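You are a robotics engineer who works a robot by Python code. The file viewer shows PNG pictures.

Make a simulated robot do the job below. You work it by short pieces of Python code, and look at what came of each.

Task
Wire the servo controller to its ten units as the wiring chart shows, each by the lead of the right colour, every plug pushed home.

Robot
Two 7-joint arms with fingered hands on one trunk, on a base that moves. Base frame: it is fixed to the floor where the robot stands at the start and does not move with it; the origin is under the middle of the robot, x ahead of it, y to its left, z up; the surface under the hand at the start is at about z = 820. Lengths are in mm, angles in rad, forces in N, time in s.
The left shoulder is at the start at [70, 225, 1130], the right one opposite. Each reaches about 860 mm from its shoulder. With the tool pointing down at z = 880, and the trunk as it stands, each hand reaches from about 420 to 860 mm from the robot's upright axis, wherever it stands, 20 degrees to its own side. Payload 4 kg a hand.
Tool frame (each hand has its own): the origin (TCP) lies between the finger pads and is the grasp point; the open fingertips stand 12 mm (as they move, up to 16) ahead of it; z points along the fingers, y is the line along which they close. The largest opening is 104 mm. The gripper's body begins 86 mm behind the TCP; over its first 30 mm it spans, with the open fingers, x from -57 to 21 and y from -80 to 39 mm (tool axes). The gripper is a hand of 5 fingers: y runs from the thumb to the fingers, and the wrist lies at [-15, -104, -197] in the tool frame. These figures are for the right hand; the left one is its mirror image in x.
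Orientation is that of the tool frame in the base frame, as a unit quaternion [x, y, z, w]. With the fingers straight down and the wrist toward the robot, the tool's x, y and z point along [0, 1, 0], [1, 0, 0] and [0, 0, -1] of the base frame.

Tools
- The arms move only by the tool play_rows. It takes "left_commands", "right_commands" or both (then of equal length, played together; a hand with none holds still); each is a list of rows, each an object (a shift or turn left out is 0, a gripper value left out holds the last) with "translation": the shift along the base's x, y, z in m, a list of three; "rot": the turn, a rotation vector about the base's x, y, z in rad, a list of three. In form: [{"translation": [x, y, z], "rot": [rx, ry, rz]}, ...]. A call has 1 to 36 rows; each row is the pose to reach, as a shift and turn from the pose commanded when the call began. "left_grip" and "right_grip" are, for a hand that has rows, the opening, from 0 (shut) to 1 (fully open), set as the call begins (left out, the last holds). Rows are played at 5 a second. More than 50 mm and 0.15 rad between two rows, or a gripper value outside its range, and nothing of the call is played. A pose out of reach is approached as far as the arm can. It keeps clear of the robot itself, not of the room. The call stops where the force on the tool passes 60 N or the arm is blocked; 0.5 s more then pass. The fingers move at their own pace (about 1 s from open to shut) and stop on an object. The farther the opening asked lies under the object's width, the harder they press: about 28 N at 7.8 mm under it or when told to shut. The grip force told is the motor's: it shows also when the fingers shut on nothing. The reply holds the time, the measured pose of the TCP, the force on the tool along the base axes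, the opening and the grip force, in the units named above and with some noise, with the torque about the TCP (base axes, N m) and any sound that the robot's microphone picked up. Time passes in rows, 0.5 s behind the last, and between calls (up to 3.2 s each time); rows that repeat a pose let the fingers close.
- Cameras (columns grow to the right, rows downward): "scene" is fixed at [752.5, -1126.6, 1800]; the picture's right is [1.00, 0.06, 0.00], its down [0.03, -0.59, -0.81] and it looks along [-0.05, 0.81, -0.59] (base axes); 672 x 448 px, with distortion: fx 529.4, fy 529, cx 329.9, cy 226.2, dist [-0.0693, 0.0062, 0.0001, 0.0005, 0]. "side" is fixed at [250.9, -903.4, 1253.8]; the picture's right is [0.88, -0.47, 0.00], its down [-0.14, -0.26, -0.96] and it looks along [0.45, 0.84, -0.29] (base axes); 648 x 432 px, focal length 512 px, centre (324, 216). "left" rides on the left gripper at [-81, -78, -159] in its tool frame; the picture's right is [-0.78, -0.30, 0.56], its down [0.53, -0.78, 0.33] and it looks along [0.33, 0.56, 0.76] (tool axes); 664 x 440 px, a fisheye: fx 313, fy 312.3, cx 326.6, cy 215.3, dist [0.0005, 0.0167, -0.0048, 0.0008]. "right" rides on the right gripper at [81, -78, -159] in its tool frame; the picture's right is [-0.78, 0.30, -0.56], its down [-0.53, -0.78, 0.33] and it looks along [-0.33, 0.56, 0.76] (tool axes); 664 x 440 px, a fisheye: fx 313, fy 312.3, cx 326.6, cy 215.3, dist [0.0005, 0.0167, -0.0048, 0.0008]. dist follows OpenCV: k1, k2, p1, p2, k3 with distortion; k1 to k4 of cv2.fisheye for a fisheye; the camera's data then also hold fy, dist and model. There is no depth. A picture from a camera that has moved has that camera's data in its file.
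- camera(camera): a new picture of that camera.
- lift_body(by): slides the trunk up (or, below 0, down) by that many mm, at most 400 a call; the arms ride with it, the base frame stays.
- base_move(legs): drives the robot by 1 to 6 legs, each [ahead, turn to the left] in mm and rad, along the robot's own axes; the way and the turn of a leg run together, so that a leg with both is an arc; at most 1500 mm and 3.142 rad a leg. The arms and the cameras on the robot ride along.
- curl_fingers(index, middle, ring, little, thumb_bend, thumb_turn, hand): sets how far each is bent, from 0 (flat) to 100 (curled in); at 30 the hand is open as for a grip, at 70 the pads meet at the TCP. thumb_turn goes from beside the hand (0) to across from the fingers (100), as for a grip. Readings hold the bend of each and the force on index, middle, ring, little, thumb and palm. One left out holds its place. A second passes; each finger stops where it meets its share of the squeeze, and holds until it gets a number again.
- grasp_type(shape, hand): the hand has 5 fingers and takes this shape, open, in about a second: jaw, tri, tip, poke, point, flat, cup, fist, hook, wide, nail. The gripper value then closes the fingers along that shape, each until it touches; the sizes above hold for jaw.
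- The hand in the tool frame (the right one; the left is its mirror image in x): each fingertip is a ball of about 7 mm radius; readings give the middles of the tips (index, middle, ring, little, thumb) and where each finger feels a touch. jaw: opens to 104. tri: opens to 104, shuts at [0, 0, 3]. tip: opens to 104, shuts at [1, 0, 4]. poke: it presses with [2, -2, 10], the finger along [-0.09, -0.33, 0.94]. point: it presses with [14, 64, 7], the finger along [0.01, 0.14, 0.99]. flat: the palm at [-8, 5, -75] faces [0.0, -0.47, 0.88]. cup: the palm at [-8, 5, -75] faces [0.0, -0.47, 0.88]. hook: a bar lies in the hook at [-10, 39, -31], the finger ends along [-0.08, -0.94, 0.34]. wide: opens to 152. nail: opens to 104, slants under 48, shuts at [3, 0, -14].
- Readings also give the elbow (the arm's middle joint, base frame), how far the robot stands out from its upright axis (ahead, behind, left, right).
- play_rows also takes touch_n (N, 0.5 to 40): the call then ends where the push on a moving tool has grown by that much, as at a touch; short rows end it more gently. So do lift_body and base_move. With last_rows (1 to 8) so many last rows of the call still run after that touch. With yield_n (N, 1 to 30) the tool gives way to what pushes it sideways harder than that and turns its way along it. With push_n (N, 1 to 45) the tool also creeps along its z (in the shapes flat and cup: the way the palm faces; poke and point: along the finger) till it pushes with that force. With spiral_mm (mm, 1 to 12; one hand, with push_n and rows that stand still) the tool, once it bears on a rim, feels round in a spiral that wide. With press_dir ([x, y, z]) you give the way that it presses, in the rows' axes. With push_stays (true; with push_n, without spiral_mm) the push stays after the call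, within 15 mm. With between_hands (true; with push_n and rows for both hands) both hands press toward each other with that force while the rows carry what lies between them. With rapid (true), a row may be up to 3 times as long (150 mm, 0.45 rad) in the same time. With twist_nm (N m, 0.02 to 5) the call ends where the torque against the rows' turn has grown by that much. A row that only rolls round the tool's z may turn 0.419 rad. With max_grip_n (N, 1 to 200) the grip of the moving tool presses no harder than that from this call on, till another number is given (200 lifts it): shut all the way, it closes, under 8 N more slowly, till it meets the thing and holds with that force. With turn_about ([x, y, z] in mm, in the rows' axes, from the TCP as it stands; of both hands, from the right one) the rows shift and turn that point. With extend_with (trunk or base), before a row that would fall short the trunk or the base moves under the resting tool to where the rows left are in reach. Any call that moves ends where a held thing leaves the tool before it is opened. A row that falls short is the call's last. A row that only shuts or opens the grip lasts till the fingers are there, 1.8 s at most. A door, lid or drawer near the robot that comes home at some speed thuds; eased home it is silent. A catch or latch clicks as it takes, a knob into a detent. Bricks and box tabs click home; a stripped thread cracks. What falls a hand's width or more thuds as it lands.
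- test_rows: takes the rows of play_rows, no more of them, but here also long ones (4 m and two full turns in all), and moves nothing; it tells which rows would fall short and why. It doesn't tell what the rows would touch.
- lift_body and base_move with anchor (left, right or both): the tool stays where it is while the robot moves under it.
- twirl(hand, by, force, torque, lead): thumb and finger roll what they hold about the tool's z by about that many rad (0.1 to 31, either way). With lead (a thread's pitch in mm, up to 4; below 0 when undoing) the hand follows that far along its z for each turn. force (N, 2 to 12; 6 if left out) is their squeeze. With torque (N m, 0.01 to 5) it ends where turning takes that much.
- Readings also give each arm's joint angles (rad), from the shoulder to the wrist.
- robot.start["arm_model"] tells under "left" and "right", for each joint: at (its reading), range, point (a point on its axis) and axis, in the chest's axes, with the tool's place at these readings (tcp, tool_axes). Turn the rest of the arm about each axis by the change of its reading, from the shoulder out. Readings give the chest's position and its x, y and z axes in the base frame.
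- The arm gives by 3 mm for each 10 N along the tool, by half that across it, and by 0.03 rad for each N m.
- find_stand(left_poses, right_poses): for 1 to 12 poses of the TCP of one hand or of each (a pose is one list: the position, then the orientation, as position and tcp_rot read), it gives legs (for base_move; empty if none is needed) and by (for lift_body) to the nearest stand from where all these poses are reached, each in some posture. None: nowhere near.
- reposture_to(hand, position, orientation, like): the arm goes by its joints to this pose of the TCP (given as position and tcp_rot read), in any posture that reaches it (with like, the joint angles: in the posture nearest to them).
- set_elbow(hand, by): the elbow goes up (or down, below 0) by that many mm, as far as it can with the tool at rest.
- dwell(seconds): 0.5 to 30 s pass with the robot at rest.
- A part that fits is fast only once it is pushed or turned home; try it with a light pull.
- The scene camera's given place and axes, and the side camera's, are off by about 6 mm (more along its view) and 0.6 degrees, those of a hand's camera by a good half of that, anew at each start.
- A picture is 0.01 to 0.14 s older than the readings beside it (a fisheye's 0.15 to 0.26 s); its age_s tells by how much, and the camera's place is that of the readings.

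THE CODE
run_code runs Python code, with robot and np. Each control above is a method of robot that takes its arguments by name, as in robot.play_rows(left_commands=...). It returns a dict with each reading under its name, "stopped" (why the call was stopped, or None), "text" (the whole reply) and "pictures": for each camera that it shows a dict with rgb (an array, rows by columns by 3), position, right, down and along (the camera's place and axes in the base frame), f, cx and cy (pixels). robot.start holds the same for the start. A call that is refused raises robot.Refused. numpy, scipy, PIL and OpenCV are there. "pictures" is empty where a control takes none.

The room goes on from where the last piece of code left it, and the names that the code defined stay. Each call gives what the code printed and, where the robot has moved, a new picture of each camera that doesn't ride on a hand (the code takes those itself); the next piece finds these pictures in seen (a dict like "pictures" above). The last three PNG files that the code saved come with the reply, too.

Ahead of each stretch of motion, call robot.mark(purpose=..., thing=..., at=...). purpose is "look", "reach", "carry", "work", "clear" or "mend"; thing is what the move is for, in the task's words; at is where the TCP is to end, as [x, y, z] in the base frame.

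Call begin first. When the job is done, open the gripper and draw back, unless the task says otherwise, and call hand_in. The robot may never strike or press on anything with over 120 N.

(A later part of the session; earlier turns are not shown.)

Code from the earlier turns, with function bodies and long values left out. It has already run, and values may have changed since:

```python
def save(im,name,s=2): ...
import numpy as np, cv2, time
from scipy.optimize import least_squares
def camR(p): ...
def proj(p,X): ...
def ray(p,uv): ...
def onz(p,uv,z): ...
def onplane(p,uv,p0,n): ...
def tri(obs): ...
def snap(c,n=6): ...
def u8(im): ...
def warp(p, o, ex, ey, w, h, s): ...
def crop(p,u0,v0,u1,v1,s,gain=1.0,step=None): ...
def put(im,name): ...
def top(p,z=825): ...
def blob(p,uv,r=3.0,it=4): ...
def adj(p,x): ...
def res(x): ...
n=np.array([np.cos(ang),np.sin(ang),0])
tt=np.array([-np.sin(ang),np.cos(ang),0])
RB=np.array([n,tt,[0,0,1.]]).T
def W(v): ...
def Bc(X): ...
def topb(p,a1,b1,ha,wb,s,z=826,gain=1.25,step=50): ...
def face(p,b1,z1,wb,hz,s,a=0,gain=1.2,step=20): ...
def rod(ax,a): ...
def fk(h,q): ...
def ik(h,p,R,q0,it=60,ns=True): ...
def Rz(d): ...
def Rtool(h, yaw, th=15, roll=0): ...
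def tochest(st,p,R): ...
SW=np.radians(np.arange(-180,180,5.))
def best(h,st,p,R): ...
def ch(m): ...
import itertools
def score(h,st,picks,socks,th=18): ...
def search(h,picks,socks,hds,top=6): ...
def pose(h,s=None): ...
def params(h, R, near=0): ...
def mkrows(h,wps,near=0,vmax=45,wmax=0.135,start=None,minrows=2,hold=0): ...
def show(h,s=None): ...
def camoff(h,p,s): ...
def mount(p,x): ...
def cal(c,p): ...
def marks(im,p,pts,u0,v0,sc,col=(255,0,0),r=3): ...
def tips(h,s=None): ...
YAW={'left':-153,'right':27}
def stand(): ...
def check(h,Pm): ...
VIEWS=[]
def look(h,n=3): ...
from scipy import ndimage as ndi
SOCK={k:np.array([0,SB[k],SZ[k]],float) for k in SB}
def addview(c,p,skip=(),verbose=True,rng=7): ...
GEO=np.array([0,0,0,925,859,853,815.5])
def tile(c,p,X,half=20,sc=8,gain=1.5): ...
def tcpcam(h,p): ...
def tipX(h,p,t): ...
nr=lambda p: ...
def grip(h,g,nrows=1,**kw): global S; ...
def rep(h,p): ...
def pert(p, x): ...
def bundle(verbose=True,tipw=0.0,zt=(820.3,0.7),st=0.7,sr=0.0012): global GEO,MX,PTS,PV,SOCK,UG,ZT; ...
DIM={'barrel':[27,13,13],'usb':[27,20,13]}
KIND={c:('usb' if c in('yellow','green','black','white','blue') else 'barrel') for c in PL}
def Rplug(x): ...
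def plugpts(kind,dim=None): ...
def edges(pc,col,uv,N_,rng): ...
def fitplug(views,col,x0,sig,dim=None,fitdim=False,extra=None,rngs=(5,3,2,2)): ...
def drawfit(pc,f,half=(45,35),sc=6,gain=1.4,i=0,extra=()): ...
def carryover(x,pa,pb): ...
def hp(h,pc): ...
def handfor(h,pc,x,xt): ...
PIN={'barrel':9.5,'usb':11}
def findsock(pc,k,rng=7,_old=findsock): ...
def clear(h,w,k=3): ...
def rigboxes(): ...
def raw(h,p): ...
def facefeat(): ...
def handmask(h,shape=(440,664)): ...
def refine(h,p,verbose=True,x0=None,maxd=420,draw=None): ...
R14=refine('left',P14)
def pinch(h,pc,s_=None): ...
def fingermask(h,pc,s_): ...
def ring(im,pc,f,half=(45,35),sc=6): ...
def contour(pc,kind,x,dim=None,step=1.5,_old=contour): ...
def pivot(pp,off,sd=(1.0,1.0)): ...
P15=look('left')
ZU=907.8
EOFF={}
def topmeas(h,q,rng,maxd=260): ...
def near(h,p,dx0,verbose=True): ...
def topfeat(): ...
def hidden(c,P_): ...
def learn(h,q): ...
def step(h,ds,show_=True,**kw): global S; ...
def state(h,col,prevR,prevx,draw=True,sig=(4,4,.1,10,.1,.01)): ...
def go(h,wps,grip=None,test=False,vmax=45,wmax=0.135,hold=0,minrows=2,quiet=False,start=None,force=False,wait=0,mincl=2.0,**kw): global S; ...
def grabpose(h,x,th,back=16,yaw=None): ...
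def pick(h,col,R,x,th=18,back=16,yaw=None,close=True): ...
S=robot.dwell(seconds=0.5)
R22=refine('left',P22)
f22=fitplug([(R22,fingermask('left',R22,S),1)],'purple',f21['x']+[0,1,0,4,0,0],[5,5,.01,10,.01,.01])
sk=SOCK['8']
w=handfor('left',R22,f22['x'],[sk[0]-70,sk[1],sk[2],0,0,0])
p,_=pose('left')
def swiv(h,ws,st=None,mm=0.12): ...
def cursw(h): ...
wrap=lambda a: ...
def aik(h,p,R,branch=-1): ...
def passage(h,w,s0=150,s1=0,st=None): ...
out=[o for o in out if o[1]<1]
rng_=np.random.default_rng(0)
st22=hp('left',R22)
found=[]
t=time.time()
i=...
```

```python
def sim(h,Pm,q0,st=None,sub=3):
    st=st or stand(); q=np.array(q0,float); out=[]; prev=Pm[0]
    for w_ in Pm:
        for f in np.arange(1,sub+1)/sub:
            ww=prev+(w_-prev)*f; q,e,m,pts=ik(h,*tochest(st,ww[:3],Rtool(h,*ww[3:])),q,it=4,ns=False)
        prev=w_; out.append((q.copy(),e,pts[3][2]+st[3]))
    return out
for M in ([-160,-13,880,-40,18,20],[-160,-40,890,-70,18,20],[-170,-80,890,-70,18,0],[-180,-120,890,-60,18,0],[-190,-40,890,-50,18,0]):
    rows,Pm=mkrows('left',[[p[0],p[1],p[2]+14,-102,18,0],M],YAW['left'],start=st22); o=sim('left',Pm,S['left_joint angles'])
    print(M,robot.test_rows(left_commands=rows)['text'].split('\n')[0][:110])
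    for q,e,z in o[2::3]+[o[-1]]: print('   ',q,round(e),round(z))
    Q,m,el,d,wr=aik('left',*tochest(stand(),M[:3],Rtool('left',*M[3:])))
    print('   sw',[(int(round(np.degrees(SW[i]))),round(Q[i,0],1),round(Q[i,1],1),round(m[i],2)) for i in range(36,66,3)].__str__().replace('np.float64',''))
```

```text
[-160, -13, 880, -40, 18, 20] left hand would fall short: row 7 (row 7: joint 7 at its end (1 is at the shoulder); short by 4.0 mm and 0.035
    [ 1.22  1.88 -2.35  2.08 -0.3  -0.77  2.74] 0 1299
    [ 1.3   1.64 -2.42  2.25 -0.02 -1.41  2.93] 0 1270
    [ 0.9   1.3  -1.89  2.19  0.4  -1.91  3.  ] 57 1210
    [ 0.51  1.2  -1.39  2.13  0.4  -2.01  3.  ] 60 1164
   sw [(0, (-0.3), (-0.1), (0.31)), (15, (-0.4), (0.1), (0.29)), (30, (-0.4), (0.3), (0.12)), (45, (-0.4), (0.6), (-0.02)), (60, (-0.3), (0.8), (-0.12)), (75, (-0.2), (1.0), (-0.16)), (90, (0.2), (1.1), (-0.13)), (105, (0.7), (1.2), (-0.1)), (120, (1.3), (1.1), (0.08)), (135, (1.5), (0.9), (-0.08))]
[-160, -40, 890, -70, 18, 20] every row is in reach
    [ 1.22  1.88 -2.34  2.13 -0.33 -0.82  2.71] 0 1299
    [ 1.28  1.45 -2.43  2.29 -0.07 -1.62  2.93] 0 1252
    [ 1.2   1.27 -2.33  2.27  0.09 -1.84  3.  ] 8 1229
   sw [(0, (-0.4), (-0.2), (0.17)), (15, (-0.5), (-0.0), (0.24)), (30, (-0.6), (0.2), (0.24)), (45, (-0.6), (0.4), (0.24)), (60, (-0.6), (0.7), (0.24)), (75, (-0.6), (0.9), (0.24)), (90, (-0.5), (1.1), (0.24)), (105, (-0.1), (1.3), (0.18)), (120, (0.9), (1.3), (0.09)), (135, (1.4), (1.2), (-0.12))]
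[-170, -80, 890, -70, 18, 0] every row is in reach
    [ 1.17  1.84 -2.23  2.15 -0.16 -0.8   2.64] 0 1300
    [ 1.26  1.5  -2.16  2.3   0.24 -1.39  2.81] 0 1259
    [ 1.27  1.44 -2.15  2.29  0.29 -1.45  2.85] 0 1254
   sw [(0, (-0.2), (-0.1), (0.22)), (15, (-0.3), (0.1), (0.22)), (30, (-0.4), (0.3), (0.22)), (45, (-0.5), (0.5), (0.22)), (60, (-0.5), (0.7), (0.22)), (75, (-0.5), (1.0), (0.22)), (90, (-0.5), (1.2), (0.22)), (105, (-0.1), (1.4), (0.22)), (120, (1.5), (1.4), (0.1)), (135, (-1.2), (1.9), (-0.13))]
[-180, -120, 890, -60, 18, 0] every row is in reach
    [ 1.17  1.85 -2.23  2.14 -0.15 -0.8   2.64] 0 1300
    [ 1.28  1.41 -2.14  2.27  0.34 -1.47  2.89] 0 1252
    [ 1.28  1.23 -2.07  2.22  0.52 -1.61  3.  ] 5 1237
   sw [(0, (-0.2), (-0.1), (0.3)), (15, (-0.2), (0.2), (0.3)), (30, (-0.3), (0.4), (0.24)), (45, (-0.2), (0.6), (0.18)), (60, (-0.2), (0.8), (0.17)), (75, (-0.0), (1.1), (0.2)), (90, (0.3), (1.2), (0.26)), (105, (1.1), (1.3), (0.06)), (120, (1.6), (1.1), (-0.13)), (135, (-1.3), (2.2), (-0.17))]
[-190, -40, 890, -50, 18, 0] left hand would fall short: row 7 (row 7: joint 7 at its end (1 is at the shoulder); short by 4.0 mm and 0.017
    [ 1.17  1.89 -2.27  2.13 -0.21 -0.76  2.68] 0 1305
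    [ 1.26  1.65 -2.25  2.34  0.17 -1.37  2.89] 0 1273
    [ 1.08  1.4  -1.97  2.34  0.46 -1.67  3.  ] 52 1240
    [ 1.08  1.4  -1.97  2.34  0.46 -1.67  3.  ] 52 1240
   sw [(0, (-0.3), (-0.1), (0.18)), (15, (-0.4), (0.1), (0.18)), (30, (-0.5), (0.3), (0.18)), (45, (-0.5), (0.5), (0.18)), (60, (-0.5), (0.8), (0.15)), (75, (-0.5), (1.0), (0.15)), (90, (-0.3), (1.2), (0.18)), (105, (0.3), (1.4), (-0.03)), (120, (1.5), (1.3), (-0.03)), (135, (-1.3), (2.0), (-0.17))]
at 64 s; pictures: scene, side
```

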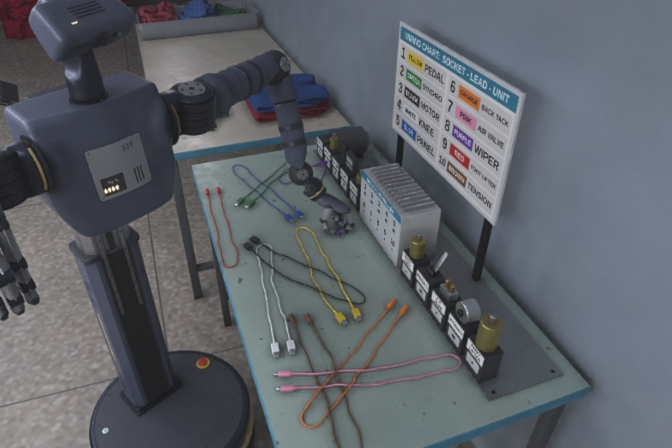

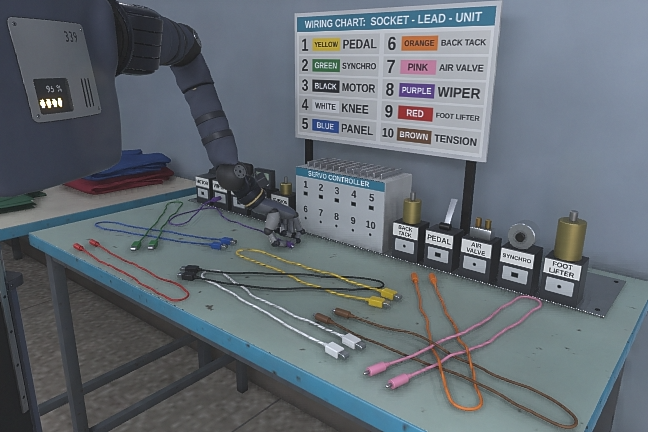

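```python
M=[-168,-95,890,-76,18,8]
Q,m,el,d,wr=aik('left',*tochest(stand(),M[:3],Rtool('left',*M[3:]))); print([(int(round(np.degrees(SW[i]))),float(round(Q[i,0],1)),float(round(Q[i,1],1)),float(round(m[i],2))) for i in range(36,64,2)])
robot.mark(purpose='carry',thing='purple plug to socket 8',at=W(w[:3]+[70,0,0]).tolist())
go('left',[[p[0],p[1],p[2]+14,-102,18,0],M],start=st22)
print(cursw('left'))
```

```text
[(0, -0.3, -0.1, 0.24), (10, -0.4, -0.0, 0.24), (20, -0.4, 0.1, 0.24), (30, -0.4, 0.3, 0.24), (40, -0.5, 0.4, 0.24), (50, -0.5, 0.6, 0.24), (60, -0.5, 0.8, 0.24), (70, -0.5, 0.9, 0.24), (80, -0.4, 1.1, 0.24), (90, -0.3, 1.2, 0.24), (100, 0.0, 1.3, 0.24), (110, 0.7, 1.4, 0.24), (120, 1.4, 1.3, 0.13), (130, 1.7, 1.2, -0.12)]
left t 65.9 p [-168.53  -93.41  888.2 ] ypr [-76.24  17.78   7.54] F [-0.08  0.58 -1.7 ] T [ 0.01 -0.03  0.01] open 5.5 grip 12.5 stopped None
   q [1.164, 1.361, -2.094, 2.285, 0.157, -1.562, 2.817] elbow [-155.26  150.37 1234.6 ] ff [12.3, 0.1, 0.0, 0.1, 11.9, 0.0] chest [-708.81   31.11 1279.1 ]
(115, array([ 1.07,  1.38, -1.98,  2.28,  0.15, -1.56,  2.78]), {0: 960, 20: 972, 40: 1005, 59: 1056, 80: 1118, 100: 1185, 119: 1247, 140: 1298, 160: 1332})
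at 66 s; pictures: scene, side
```

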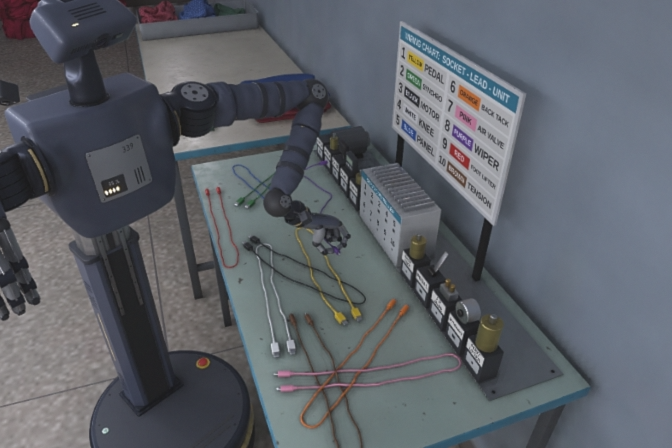

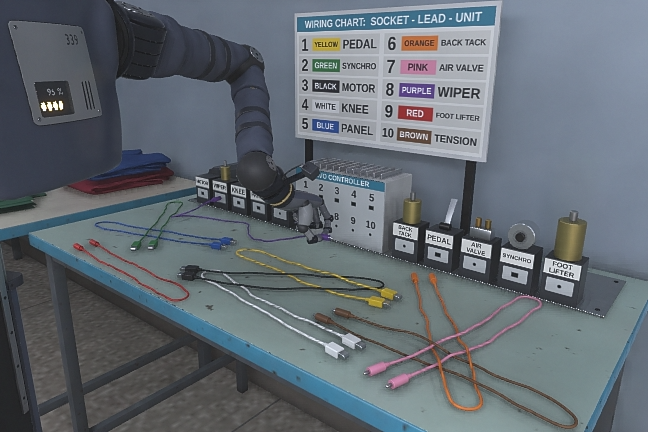

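```python
print(S['left_fingertips'],S.get('left_touch'))
S=robot.set_elbow(hand='left',by=-268); show('left'); print(S['left_fingertips'],S.get('left_touch'),cursw('left')[0], S['text'].split('\n')[-1])
P=look('left'); put(np.hstack([crop(R22,270,215,380,310,6,1.7),crop(P,270,215,380,310,6,1.7)]),'b.png')
```

```text
[[-5.4, 8.8, -12.8], [7.9, -2.2, -60.7], [25.0, -4.2, -66.4], [36.5, -4.8, -70.5], [-4.1, -12.0, -15.8]] [[-5.1, 4.8, -12.9], None, None, None, [-4.5, -6.8, -14.3]]
left t 69.3 p [-169.59  -92.85  887.  ] ypr [-76.21  17.95   8.01] F [-0.53  0.55 -1.2 ] T [-0.01 -0.01  0.  ] open 5.6 grip 12.5 stopped None
   q [-0.497, 0.77, -0.051, 2.276, -0.211, -1.536, 1.934] elbow [-314.42  258.86 1063.8 ] ff [10.9, 0.1, 0.1, 0.1, 10.6, 0.0] chest [-708.27   31.1  1281.8 ]
[[-4.3, 9.1, -14.2], [7.9, -2.2, -60.7], [25.0, -4.2, -66.4], [36.9, -5.9, -71.3], [-4.2, -13.1, -16.2]] [[-3.9, 5.6, -12.5], None, None, None, [-3.1, -7.3, -14.5]] 59 chest axes: [[0.7648, -0.6443, -0.0003], [0.6443, 0.7648, 0.0], [0.0002, -0.0001, 1.0]]
at 69 s; pictures: scene, side, b.png
```

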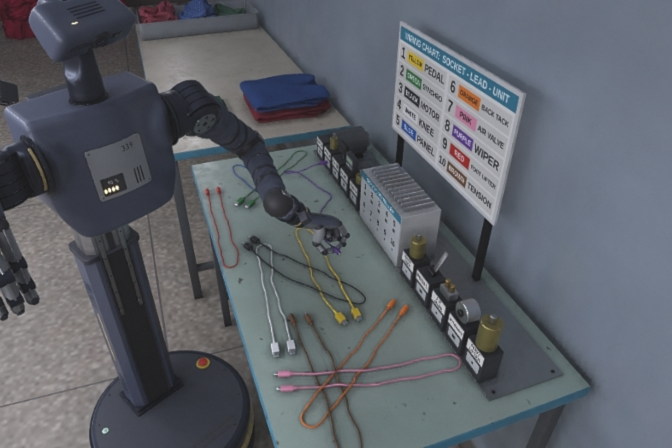

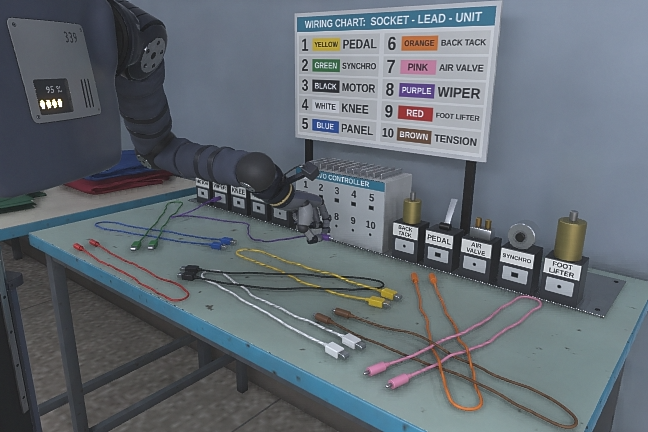

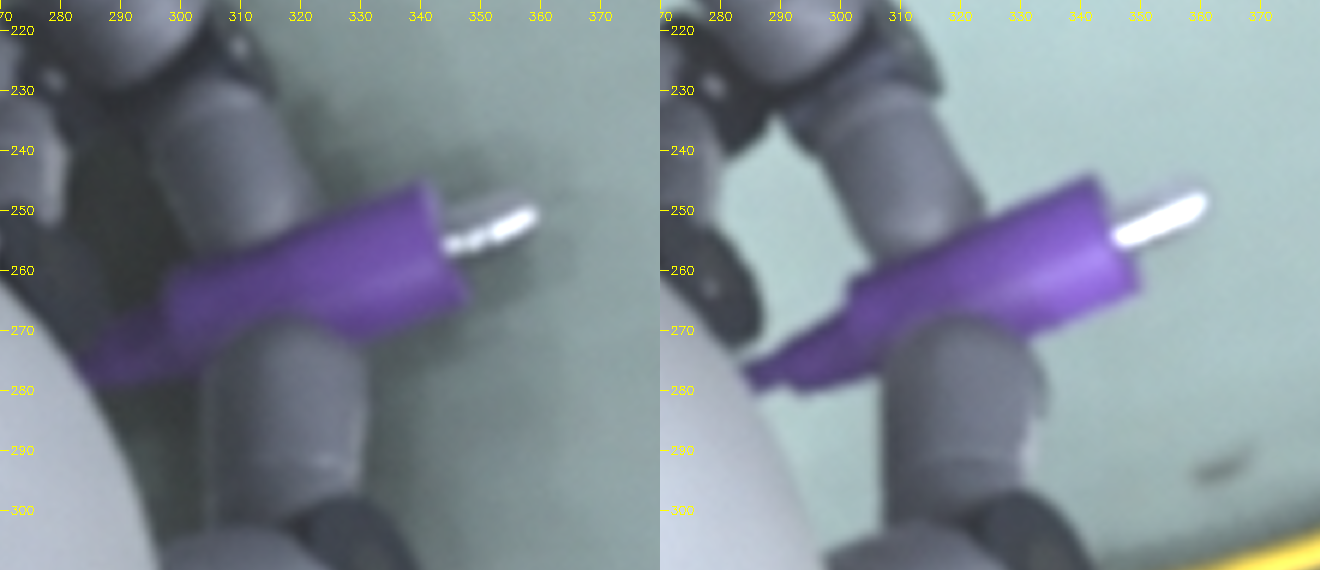

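```python
w[3]=0
go('left',[w,w+[70,0,0,0,0,0]],test=True)
```

```text
14 every row is in reach
left fingertips at the last pose, as now bent (base frame): [[818.0, 142.0, 867.0], [798.0, 122.0, 907.0], [783.0, 113.0, 908.0], [772.0, 106.0, 909.0], [826.0, 122.0, 869.0]] [(307, 0.24), (311, 0.26), (317, 0.28), (324, 0.31), (333, 0.26), (342, 0.21), (353, 0.18), (366, 0.21), (380, 0.24), (397, 0.26), (426, 0.22), (456, 0.3), (476, 0.34), (487, 0.37)]
clearance ((8.9, 'thIP', 'ctrl'), 13)
at 69 s; pictures: scene, side
```

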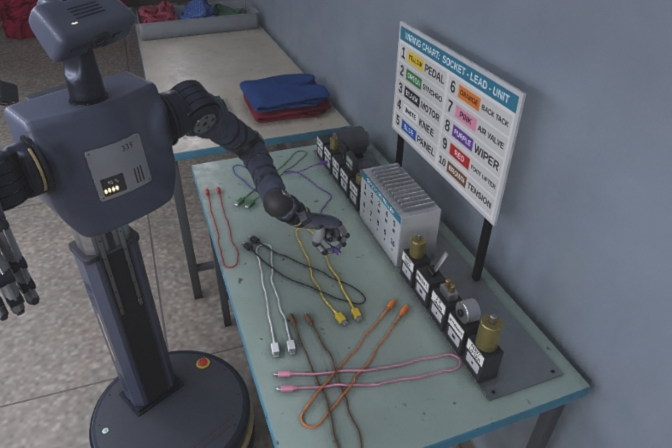

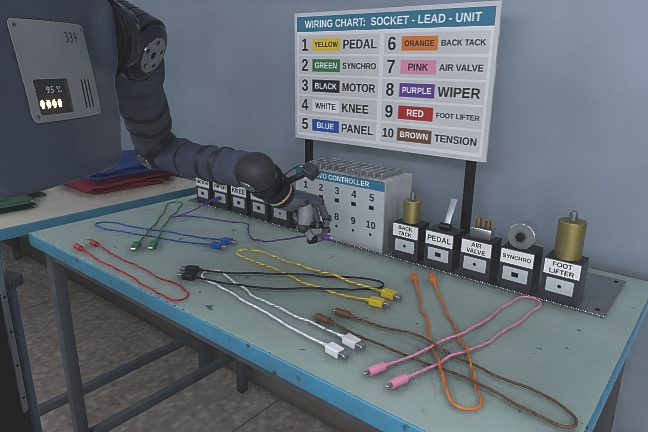

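```python
def standoff(h,col,Rg,xg,k,side=True):
    P=look(h,3); R=refine(h,P); x0=carryover(xg,Rg,R); kind=KIND[col]
    m=fingermask(h,R,S)
    f=fitplug([(R,m,1)],col,x0,[3,3,.6,10,1.5,.01 if kind=='barrel' else 2]); print('rigid',x0,'\nfit  ',f['x'],'sd',f['sd'],round(f['rms'],2),f['n'],'pinch in plug',Rplug(f['x']).T@(pinch(h,R)-f['x'][:3]),'sock',SOCK[k])
    print('   tips',S[h+'_fingertips'][0],S[h+'_fingertips'][4],S.get(h+'_touch'))
    ims=[ring(drawfit(R,f,(40,30),7,gain=1.7),R,f,(40,30),7)]
    if side:
        for c in ('side','scene'): ims.append(drawfit(cal(c,snap(c,3)),f,(14,15),14,1.5,None))
    put(np.hstack(ims),'b.png'); return R,f
xg=f22['x'].copy(); xg[3]+=3
w=handfor('left',R22,xg,[sk[0]-65,sk[1],sk[2],0,0,-20]); print(w)
go('left',[w],hold=3,vmax=30,wmax=0.11); print(cursw('left')[0])
R23,f23=standoff('left','purple',R22,f22['x'],'8')
put(marks(crop(R23,0,0,664,440,1.8,1.3),R23,[W(v) for v in SOCK.values()],0,0,1.8),'a.png')
```

```text
[-85.83  -6.26 851.12   0.75  17.88 -19.81]
left t 73.0 p [-87.77  -7.53 853.1 ] ypr [  1.    17.81 -19.5 ] F [-0.23 -0.55 -0.1 ] T [-0.03 -0.02  0.  ] open 5.6 grip 12.4 stopped None
   q [-0.183, 0.379, 0.483, 1.913, 0.012, -1.923, 2.395] elbow [-376.16  164.04  981.7 ] ff [10.9, 0.1, 0.1, 0.0, 10.7, 0.0] chest [-708.51   31.31 1282.  ]
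29
refine n 165 ['1', '10', '2', '3', '4', '5', '6', '7', '8', '9', 'TENSION', 'ctrl'] [-0.16  0.28 -0.85] [ 0.06 -0.13  0.08] sd [0.13 0.15 0.13] med 0.23 bias [-0.    0.09]
rigid [-68.63  -5.11 865.59  -2.54   0.98 -19.71] 
fit   [-67.5   -4.52 865.19   1.2    1.17 -19.71] sd [0.16 0.1  0.55 0.66 1.48 0.01] 0.23 26 pinch in plug [-17.39  -0.78   3.95] sock [ -5.17  -3.73 863.43]
   tips [-4.3, 9.1, -14.2] [-4.2, -13.1, -16.2] [[-3.4, 4.9, -12.7], None, None, None, [-2.7, -7.2, -13.3]]
at 73 s; pictures: scene, side, b.png, a.png
```

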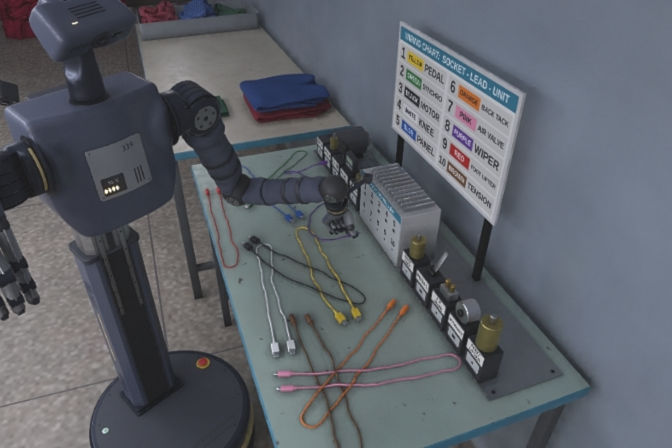

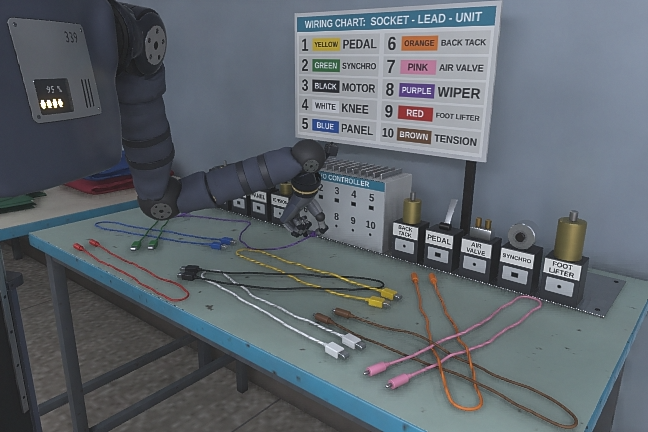

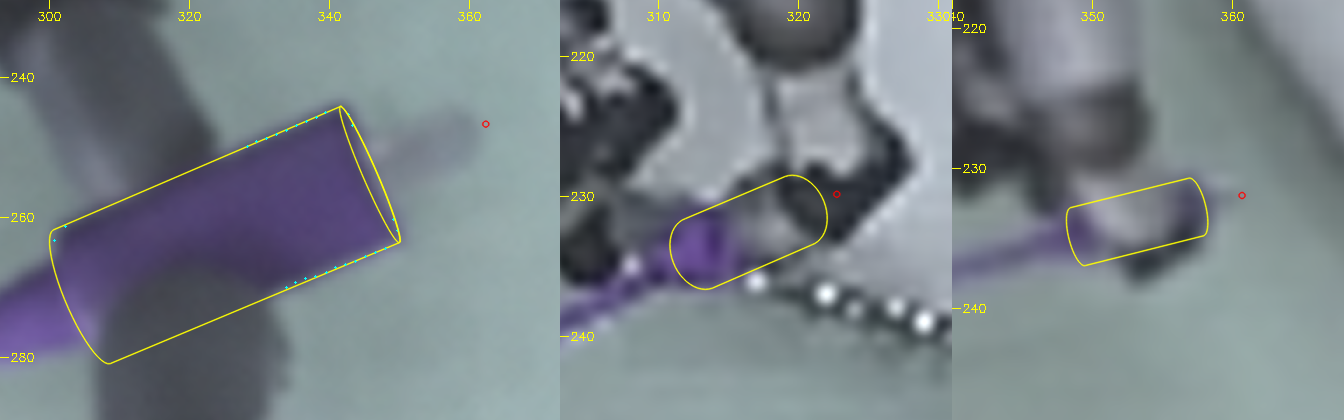

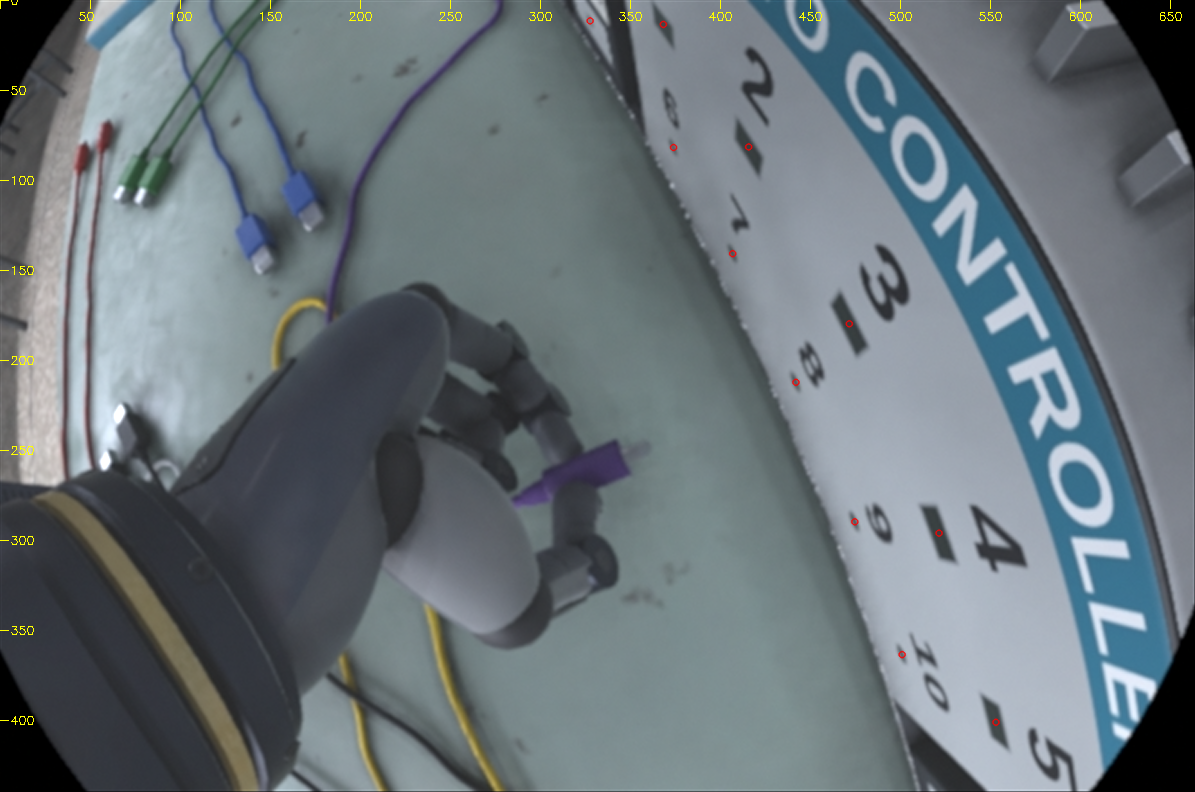

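```python
def tablewarp(h,q,a1,b1,ha,wb,sc):
    z=ZT+2; g=warp(q,W([a1,b1,z]),-tt,-n,wb,ha,sc).mean(2)
    m=warp(dict(q,rgb=np.repeat((1-handmask(h))[...,None],3,2).astype(np.float32)),W([a1,b1,z]),-tt,-n,wb,ha,sc)[...,0]>0.99
    aa=a1-np.arange(g.shape[0])[:,None]/sc+0*g; bb=b1-np.arange(g.shape[1])[None]/sc+0*g; c=Bc(q['position'])
    # rig's shadow of view, bench edges
    zt=np.where(np.abs(bb+(c[1]-bb)*.7)<150,995,970); m&=(aa<GEO[0]-12-np.maximum(0,(c[0]-GEO[0])*(zt-z)/np.maximum(c[2]-zt,8)))&(aa>-455)&(abs(bb)<625)
    lg=np.log(g+10); return (cv2.GaussianBlur(lg,(0,0),0.9*sc)-cv2.GaussianBlur(lg,(0,0),3.5*sc)).astype(np.float32),m
def tablematch(h,qa,qb,rng=4):
    c=Bc(qb['position']); a1,b1,ha,wb,sc=-10,c[1]+330,380,620,1.5
    A_,ma=tablewarp(h,qa,a1,b1,ha,wb,sc); B_,mb=tablewarp(h,qb,a1,b1,ha,wb,sc); hw=14; r=int(rng*sc)+1
    ok=cv2.erode((ma&mb).astype(np.uint8),np.ones((2*(hw+r)+1,)*2,np.uint8),borderValue=0)>0
    gy,gx=np.gradient(A_); bx=lambda v:cv2.GaussianBlur(v,(0,0),5); Jxx,Jyy,Jxy=bx(gx*gx),bx(gy*gy),bx(gx*gy)
    sco=(Jxx*Jyy-Jxy**2)/(Jxx+Jyy+1e-12)*ok; pk=(sco==ndi.maximum_filter(sco,25))&(sco>4e-7); ii,jj=np.where(pk); o=np.argsort(-sco[ii,jj])[:70]; out=[]
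    for i,j in zip(ii[o],jj[o]):
        T=A_[i-hw:i+hw+1,j-hw:j+hw+1]; I=B_[i-hw-r:i+hw+r+1,j-hw-r:j+hw+r+1]; cc=cv2.matchTemplate(I,T,cv2.TM_CCOEFF_NORMED); y,x=np.unravel_index(cc.argmax(),cc.shape)
        if cc[y,x]<0.8 or min(y,x)==0 or max(y,x)==2*r: continue
        H=-np.array([[cc[y+1,x]-2*cc[y,x]+cc[y-1,x],(cc[y+1,x+1]-cc[y+1,x-1]-cc[y-1,x+1]+cc[y-1,x-1])/4],[0,cc[y,x+1]-2*cc[y,x]+cc[y,x-1]]]); H[1,0]=H[0,1]
        if np.linalg.eigvalsh(H)[0]<0.004: continue
        d=np.array([y-r,x-r])+np.linalg.solve(H,[(cc[y+1,x]-cc[y-1,x])/2,(cc[y,x+1]-cc[y,x-1])/2])
        X=np.array([a1-i/sc,b1-j/sc,ZT+2]); C=np.linalg.inv(H)*(1.003-cc[y,x])*0.12/sc**2+np.diag([0.8**2,0.12**2])*(np.linalg.norm(X-c)/220)**2
        out.append((X,camR(qb)@(W(X-np.r_[d/sc,0])-qb['position']),np.linalg.cholesky(np.linalg.inv(C)).T))
    return out
def near(h,p,Ra,verbose=True,usetop=True,usetab=True):
    pc=cal(h,p); xp=np.array(Ra['dx'],float)*np.array([.6,.6,.6,.5,.5,.5]); x=xp.copy()
    for rng in (4.5,2,1.2):
        q=pert(pc,x); M=[m for m in topmeas(h,q,rng) if m[0] in EOFF or m[0][-1]=='f'] if usetop else []
        cv_=[camR(q)@(W(X+N_*o)-q['position']) for t,X,N_,o,sg,st in M]; TM=tablematch(h,Ra,q,max(rng,2.5)) if usetab else []
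        def r0(y):
            q2=pert(pc,y); c=Bc(q2['position']); R=RB.T@camR(q2).T; r=[];r2=[]
            for (t,X,N_,o,sg,st),v in zip(M,cv_):
                d=R@v; r.append(((c+d*(X[2]-c[2])/d[2])-X)@N_/max(1,np.linalg.norm(v)/120)**1.5)
            for X,v,Li in TM:
                d=R@v; r2+=list(Li@((c+d*(X[2]-c[2])/d[2])-X)[:2])
            return np.array(r),np.array(r2)
        def rs(y):
            a,b=r0(y); r=np.r_[a/0.15,b]; return np.r_[np.sign(r)*np.sqrt(3*np.log1p(r*r/3)),(y[:3]-xp[:3])/1.2,(y[3:]-xp[3:])/0.0013]
        sol=least_squares(rs,x,x_scale=[1,1,1,.001,.001,.001]); x=sol.x
    q=pert(pc,x); q['raw']=nr(p); q['dx']=x
    if verbose: a,b=r0(x); print('near',x[:3],np.degrees(x[3:]),'sd',np.sqrt(np.diag(np.linalg.inv(sol.jac.T@sol.jac)))[:3],{m[0]:round(float(r),2) for m,r in zip(M,a)},'table',len(TM),round(float(np.median(abs(b))),2) if len(b) else None)
    return q
_=near('left',P15,R14,usetop=False); _=near('left',P15,R14,usetab=False); _=near('left',P15,R14)
put(np.hstack([topb(R23,60,60,90,130,5,z,1.3,10) for z in (993,1006)]),'a.png')
```

```text
near [ 0.82  1.24 -0.28] [ 0.01 -0.09 -0.04] sd [1.2 1.2 1.2] {} table 0 None
near [ 0.98  1.22 -1.88] [-0.   -0.1  -0.01] sd [0.2  0.24 0.38] {'KNEEf': -0.06, 'KNEEl': -0.02, 'MOTORf': 0.1, 'MOTORr': 0.54, 'WIPERf': 0.02, 'WIPERl': -0.07} table 0 None
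near [ 0.98  1.22 -1.88] [-0.   -0.1  -0.01] sd [0.2  0.24 0.38] {'KNEEf': -0.06, 'KNEEl': -0.02, 'MOTORf': 0.1, 'MOTORr': 0.54, 'WIPERf': 0.02, 'WIPERl': -0.07} table 0 None
at 73 s; pictures: a.png
```

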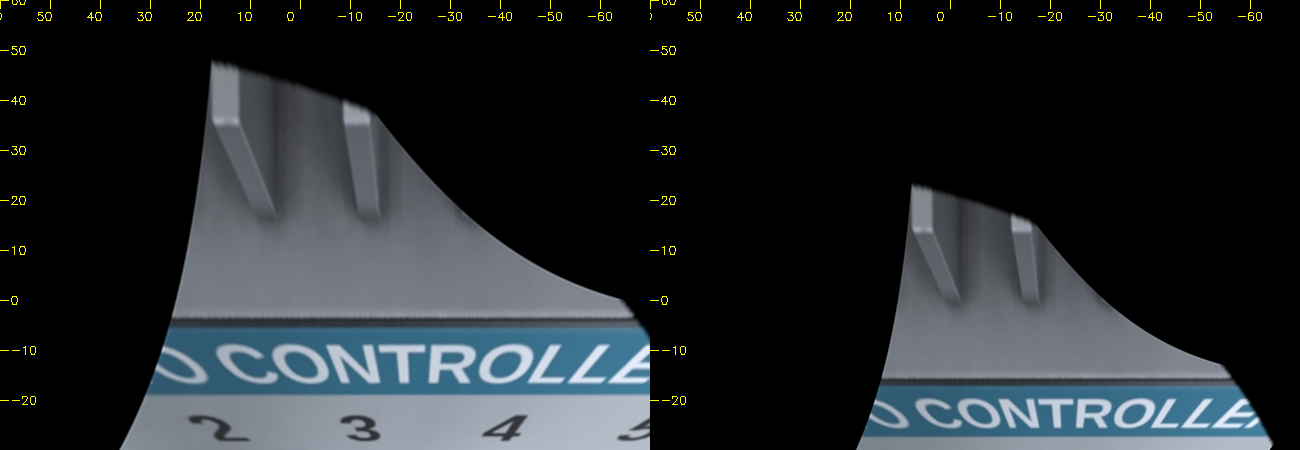

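```python
CTOP=[('ctf',[GEO[0]+.7,-130,994],[GEO[0]+.7,122,994],[1,0,0])]
for i in range(12):
    b=SOCK['3'][1]+(i-5.5)*20.3
    for nm,d in (('l',2),('r',-2)): CTOP.append(('c%d%s'%(i,nm),[18,b+d,1005.3],[24,b+d,1005.3],[0,1,0]))
q=pert(cal('left',P15),R14['dx']); c=Bc(q['position'])
A_,ma=tablewarp('left',R14,-10,c[1]+330,380,620,1.5); B_,mb=tablewarp('left',q,-10,c[1]+330,380,620,1.5); C_,mc=tablewarp('left',R23,-10,330,380,620,1.5)
put(np.vstack([np.hstack([(128+A_*1500)*ma,(128+B_*1500)*mb]),np.hstack([(128+C_*1500)*mc,C_*0])])[::2,::2],'a.png'); print(ma.mean(),mb.mean())
```

```text
0.16275042444821733 0.0704621769477457
at 73 s; pictures: a.png
```

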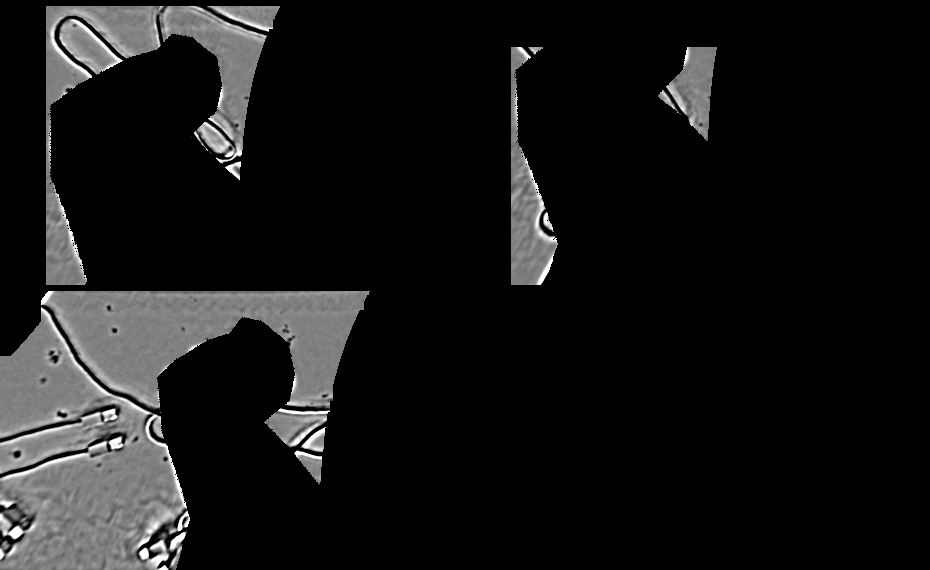

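```python
def approach(h,col,R,x,k,gap=3.0,vmax=14,**kw):
    sk=SOCK[k]; kind=KIND[col]; xt=[sk[0]-PIN[kind]-gap,sk[1],sk[2],0,0,x[5] if kind=='barrel' else 0]
    w=handfor(h,R,x,xt); print('to',w,'home clearance',clear(h,w+[PIN[kind]+gap,0,0,0,0,0],2)); learn(h,R)
    go(h,[w],start=hp(h,R),vmax=vmax,wmax=0.06,hold=3,**kw)
    return nearlook(h,col,R,x,k)
def occl(h,R,x):
    m=fingermask(h,R,S); c=Bc(R['position'])
    if c[0]>GEO[0]-1:
        zt=ZU if abs(x[1])>140 else 994.
        q=proj(R,W(np.array([[GEO[0]-1.2*(c[2]-zt)/110,x[1]+b,zt] for b in np.linspace(-70,70,57)]+[[GEO[0]+40,x[1]+b,zt] for b in np.linspace(70,-70,57)])))
        cv2.fillPoly(m,[np.round(q).astype(np.int32)],1)
    return m
def nearlook(h,col,R,x,k,draw=True):
    P=look(h,3); Rn=near(h,P,R); x0=carryover(x,R,Rn); kind=KIND[col]
    try: f=fitplug([(Rn,occl(h,Rn,x0),1)],col,x0,[.7,1,.1,4,.1,.01 if kind=='barrel' else .1],rngs=(3,2,2))
    except Exception as e: print('no fit',e); f=dict(x=x0,dim=np.array(DIM[kind]),kind=kind,D=[(0,0,0,[])],rms=0,n=0)
    tip=f['x'][:3]+Rplug(f['x'])@[PIN[kind],0,0]; print('rigid',x0,'\nfit  ',f['x'],round(f['rms'],2),f['n'],'tip-socket',tip-SOCK[k])
    if draw: put(np.hstack([drawfit(Rn,f,(48,34),6,gain=1.7),cv2.resize(crop(Rn,0,0,664,440,1,1.3,100),(616,408))]),'b.png')
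    return Rn,f,tip-SOCK[k]
x23=f23['x'].copy()
R24,f24,e24=approach('left','purple',R23,x23,'8')
```

```text
to [-34.96  -6.52 851.87   0.26  16.62 -19.54] home clearance [(9.7, 'thIP', 'ctrl'), (11.4, 'tipT', 'ctrl')]
{}
left t 74.9 p [-36.54  -6.35 851.1 ] ypr [ -0.01  16.92 -19.82] F [-0.5  0.1 -0.3] T [ 0.03  0.03 -0.01] open 5.6 grip 12.6 stopped None
   q [-0.105, 0.469, 0.503, 1.74, 0.066, -1.855, 2.328] elbow [-341.75  153.24  993.2 ] ff [10.8, 0.0, 0.0, 0.0, 10.6, 0.0] chest [-708.42   31.27 1281.6 ]
near [ 0.35  0.35 -0.64] [ 0.02 -0.05 -0.04] sd [0.16 0.33 0.4 ] {'ctf': 0.03} table 21 0.26
rigid [-17.69  -3.79 862.03  -0.23   0.44 -19.84] 
fit   [-17.4   -3.74 862.03  -0.04   0.44 -19.84] 0.21 26 tip-socket [-2.53 -0.02 -1.32]
at 75 s; pictures: scene, side, b.png
```

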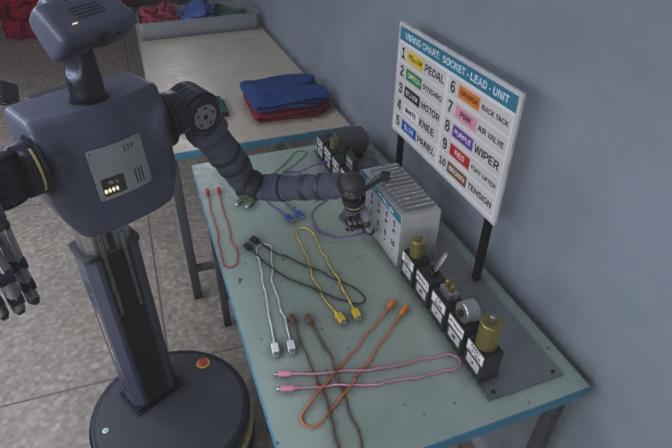

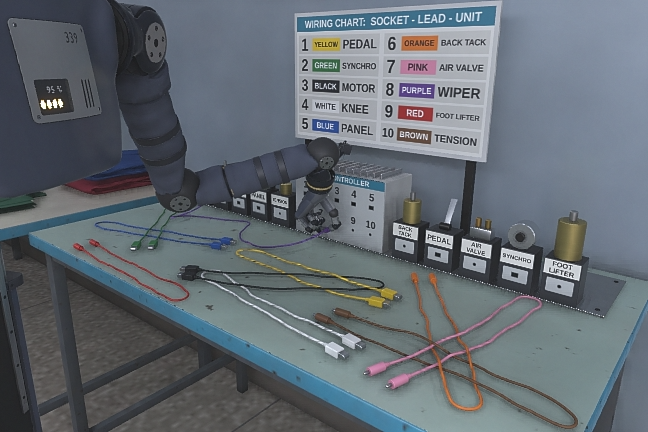

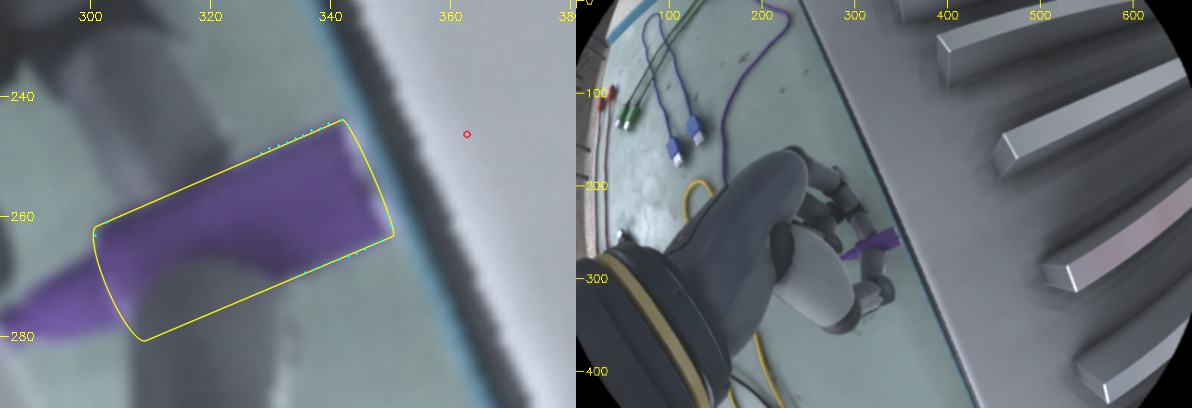

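```python
print([(m[0],round(float(m[3]),2)) for m in topmeas('left',R24,1.8)])
put(np.vstack([topb(q,40,50,45,120,9,1005.3,1.3,10) for q in (R23,R24)]),'a.png')
```

```text
[('c3l', 0.04), ('c3r', -0.21), ('c4l', 0.02), ('c4r', -0.16), ('c5l', 0.07), ('c5r', -0.13), ('c6l', 0.14), ('c6r', -0.14), ('ctf', 0.03)]
at 75 s; pictures: a.png
```

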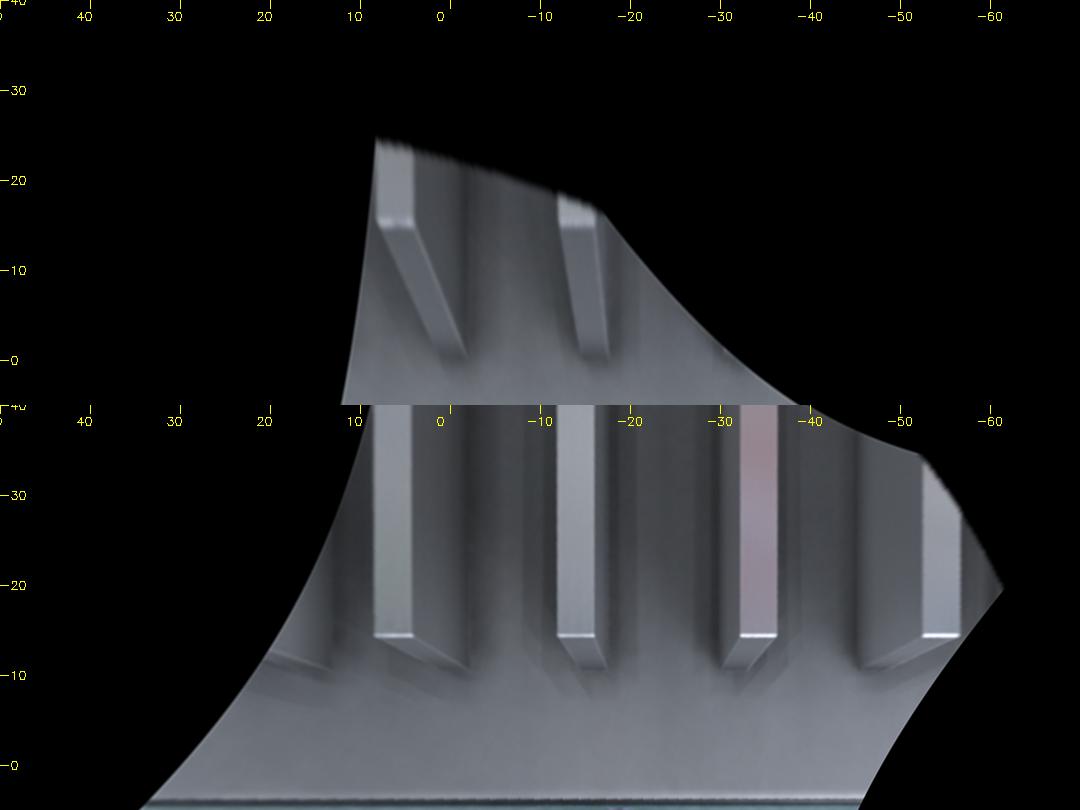

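```python
for i,(nm,p0,p1,nn) in enumerate(CTOP):
    if nm!='ctf': d=0.08 if nm[-1]=='l' else -0.15; CTOP[i]=(nm,[p0[0],p0[1]+d,p0[2]],[p1[0],p1[1]+d,p1[2]],nn)
def learn(h,q):
    EOFF.clear()
    for t,X,N_,o,sgn,st in topmeas(h,q,1.8):
        if t[-1]=='f' or t[0]=='c': continue
        EOFF[t]=(o,0)
    print({k:round(float(v[0]),1) for k,v in EOFF.items()})
    for nm,_,_,_ in CTOP:
        if nm!='ctf': EOFF[nm]=(0,-1 if nm[-1]=='l' else 1)
learn('left',R23); _=near('left',VIEWS[-1],R23)
def feel(h,e,depth=4.5,touch=3.5):
    c=np.array([0,-e[1],-e[2]]); g=-e[0]; a0=max(0,g-1.6)
    ds=[c*.6+[a0*.5,0,0],c+[a0,0,0]]+[c+[a,0,0] for a in np.arange(a0+1,g+depth+1.5,1.0)]; ds+=[ds[-1]]*2
    return step(h,ds,touch_n=touch)
robot.mark(purpose='work',thing='push the purple plug into socket 8',at=W([-23,-6,852]).tolist())
feel('left',e24)
R25,f25,e25=nearlook('left','purple',R23,x23,'8')
```

```text
{}
near [ 0.35  0.35 -0.69] [ 0.02 -0.05 -0.04] sd [0.16 0.06 0.08] {'c3l': 0.01, 'c3r': -0.0, 'c4l': -0.03, 'c4r': 0.01, 'c5l': -0.02, 'c5r': 0.02, 'c6l': 0.04, 'c6r': -0.02, 'ctf': 0.03} table 21 0.25
left t 76.8 p [-32.94  -7.33 852.4 ] ypr [ -0.01  16.92 -19.82] F [ 0.61 -0.37 -0.7 ] T [-0.01 -0.01 -0.01] open 5.7 grip 22.2 stopped stopped in row 7 (left hand): the force on the tool changed by as much as was asked; the commanded pose now lies on the row's line, as far along as the tool got
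   q [-0.094, 0.476, 0.506, 1.728, 0.068, -1.855, 2.321] elbow [-336.27  152.33  992.7 ] ff [19.4, 0.0, 0.1, 0.0, 19.8, 0.1] chest [-708.32   31.23 1281.6 ]
   tips [-4.4, 8.7, -13.8] [-4.2, -13.1, -16.2] [[-3.7, 3.5, -12.2], None, None, None, [-4.8, -8.5, -12.8]]
   >> stopped in row 7 (left hand): the force on the tool changed by as much as was asked; the commanded pose now lies on the row's line, as far along as the tool got
near [ 0.74 -0.18 -0.18] [ 0.07 -0.1   0.03] sd [0.16 0.06 0.09] {'c3l': 0.02, 'c3r': -0.02, 'c4l': -0.02, 'c4r': 0.02, 'c5l': -0.0, 'c5r': 0.03, 'c6l': 0.05, 'c6r': -0.03, 'ctf': 0.0} table 19 0.3
rigid [-13.33  -4.1  863.95  -0.22   0.48 -19.87] 
fit   [-12.75  -4.3  863.95  -0.29   0.48 -19.87] 0.09 2 tip-socket [ 2.11 -0.62  0.61]
at 77 s; pictures: scene, side, b.png
```

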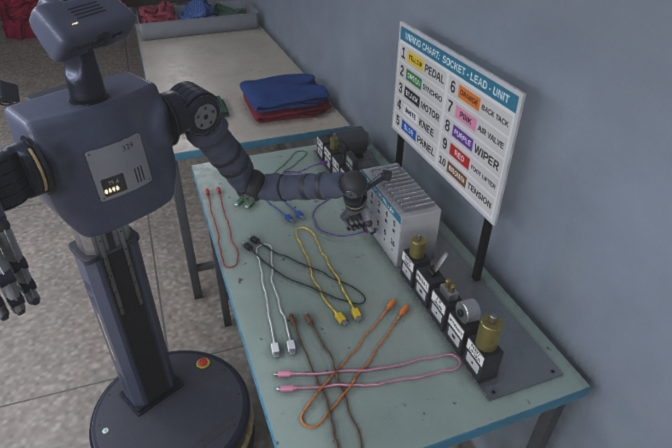

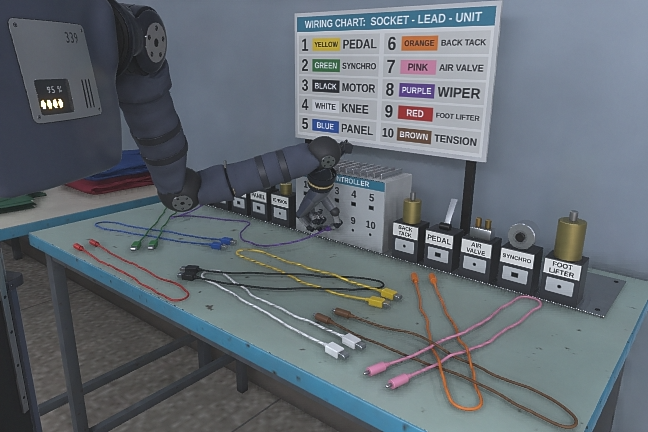

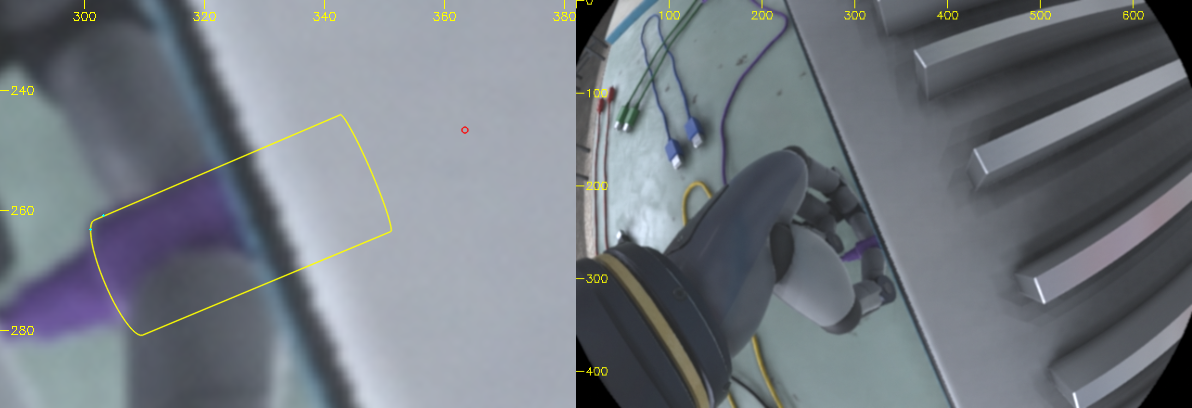

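```python
def press(h,d=13,touch=14,dz=0,db=0):
    aa=np.linspace(0,d,int(np.ceil(d/1.5))+1)[1:]
    step(h,[[a,db*min(1,a/4),dz*min(1,a/4)] for a in list(aa)+[d,d]],touch_n=touch); return 'snap' in S['text']
print(press('left',13,dz=-0.4))
R26,f26,e26=nearlook('left','purple',R23,x23,'8',draw=False)
```

```text
left t 79.2 p [-23.31  -6.42 853.2 ] ypr [ -0.12  16.95 -19.81] F [-8.38  1.49 -0.3 ] T [-0.01 -0.12  0.09] open 5.1 grip 27.7 stopped None
   q [-0.072, 0.49, 0.506, 1.688, 0.07, -1.843, 2.311] elbow [-330.16  147.78  995.4 ] ff [26.0, 0.1, 0.0, 0.0, 24.2, 0.0] chest [-708.77   31.2  1281.2 ]
   tips [-3.2, 8.6, -13.7] [-1.7, -12.0, -14.9] [[-4.4, 5.3, -12.1], None, None, None, [-2.9, -8.1, -13.4]]
   >> heard: snap
True
near [-0.91  0.3   0.24] [ 0.04 -0.16 -0.  ] sd [0.17 0.07 0.11] {'c3l': 0.02, 'c4l': -0.0, 'c4r': 0.01, 'c5l': 0.01, 'c5r': 0.02, 'c6l': 0.06, 'c6r': -0.05, 'ctf': 0.05} table 13 0.25
rigid [ -4.85  -4.23 864.    -0.18   0.37 -19.88] 
fit   [ -4.85  -4.23 864.    -0.18   0.37 -19.88] nan 0 tip-socket [10.02 -0.53  0.63]
at 79 s; pictures: scene, side
```

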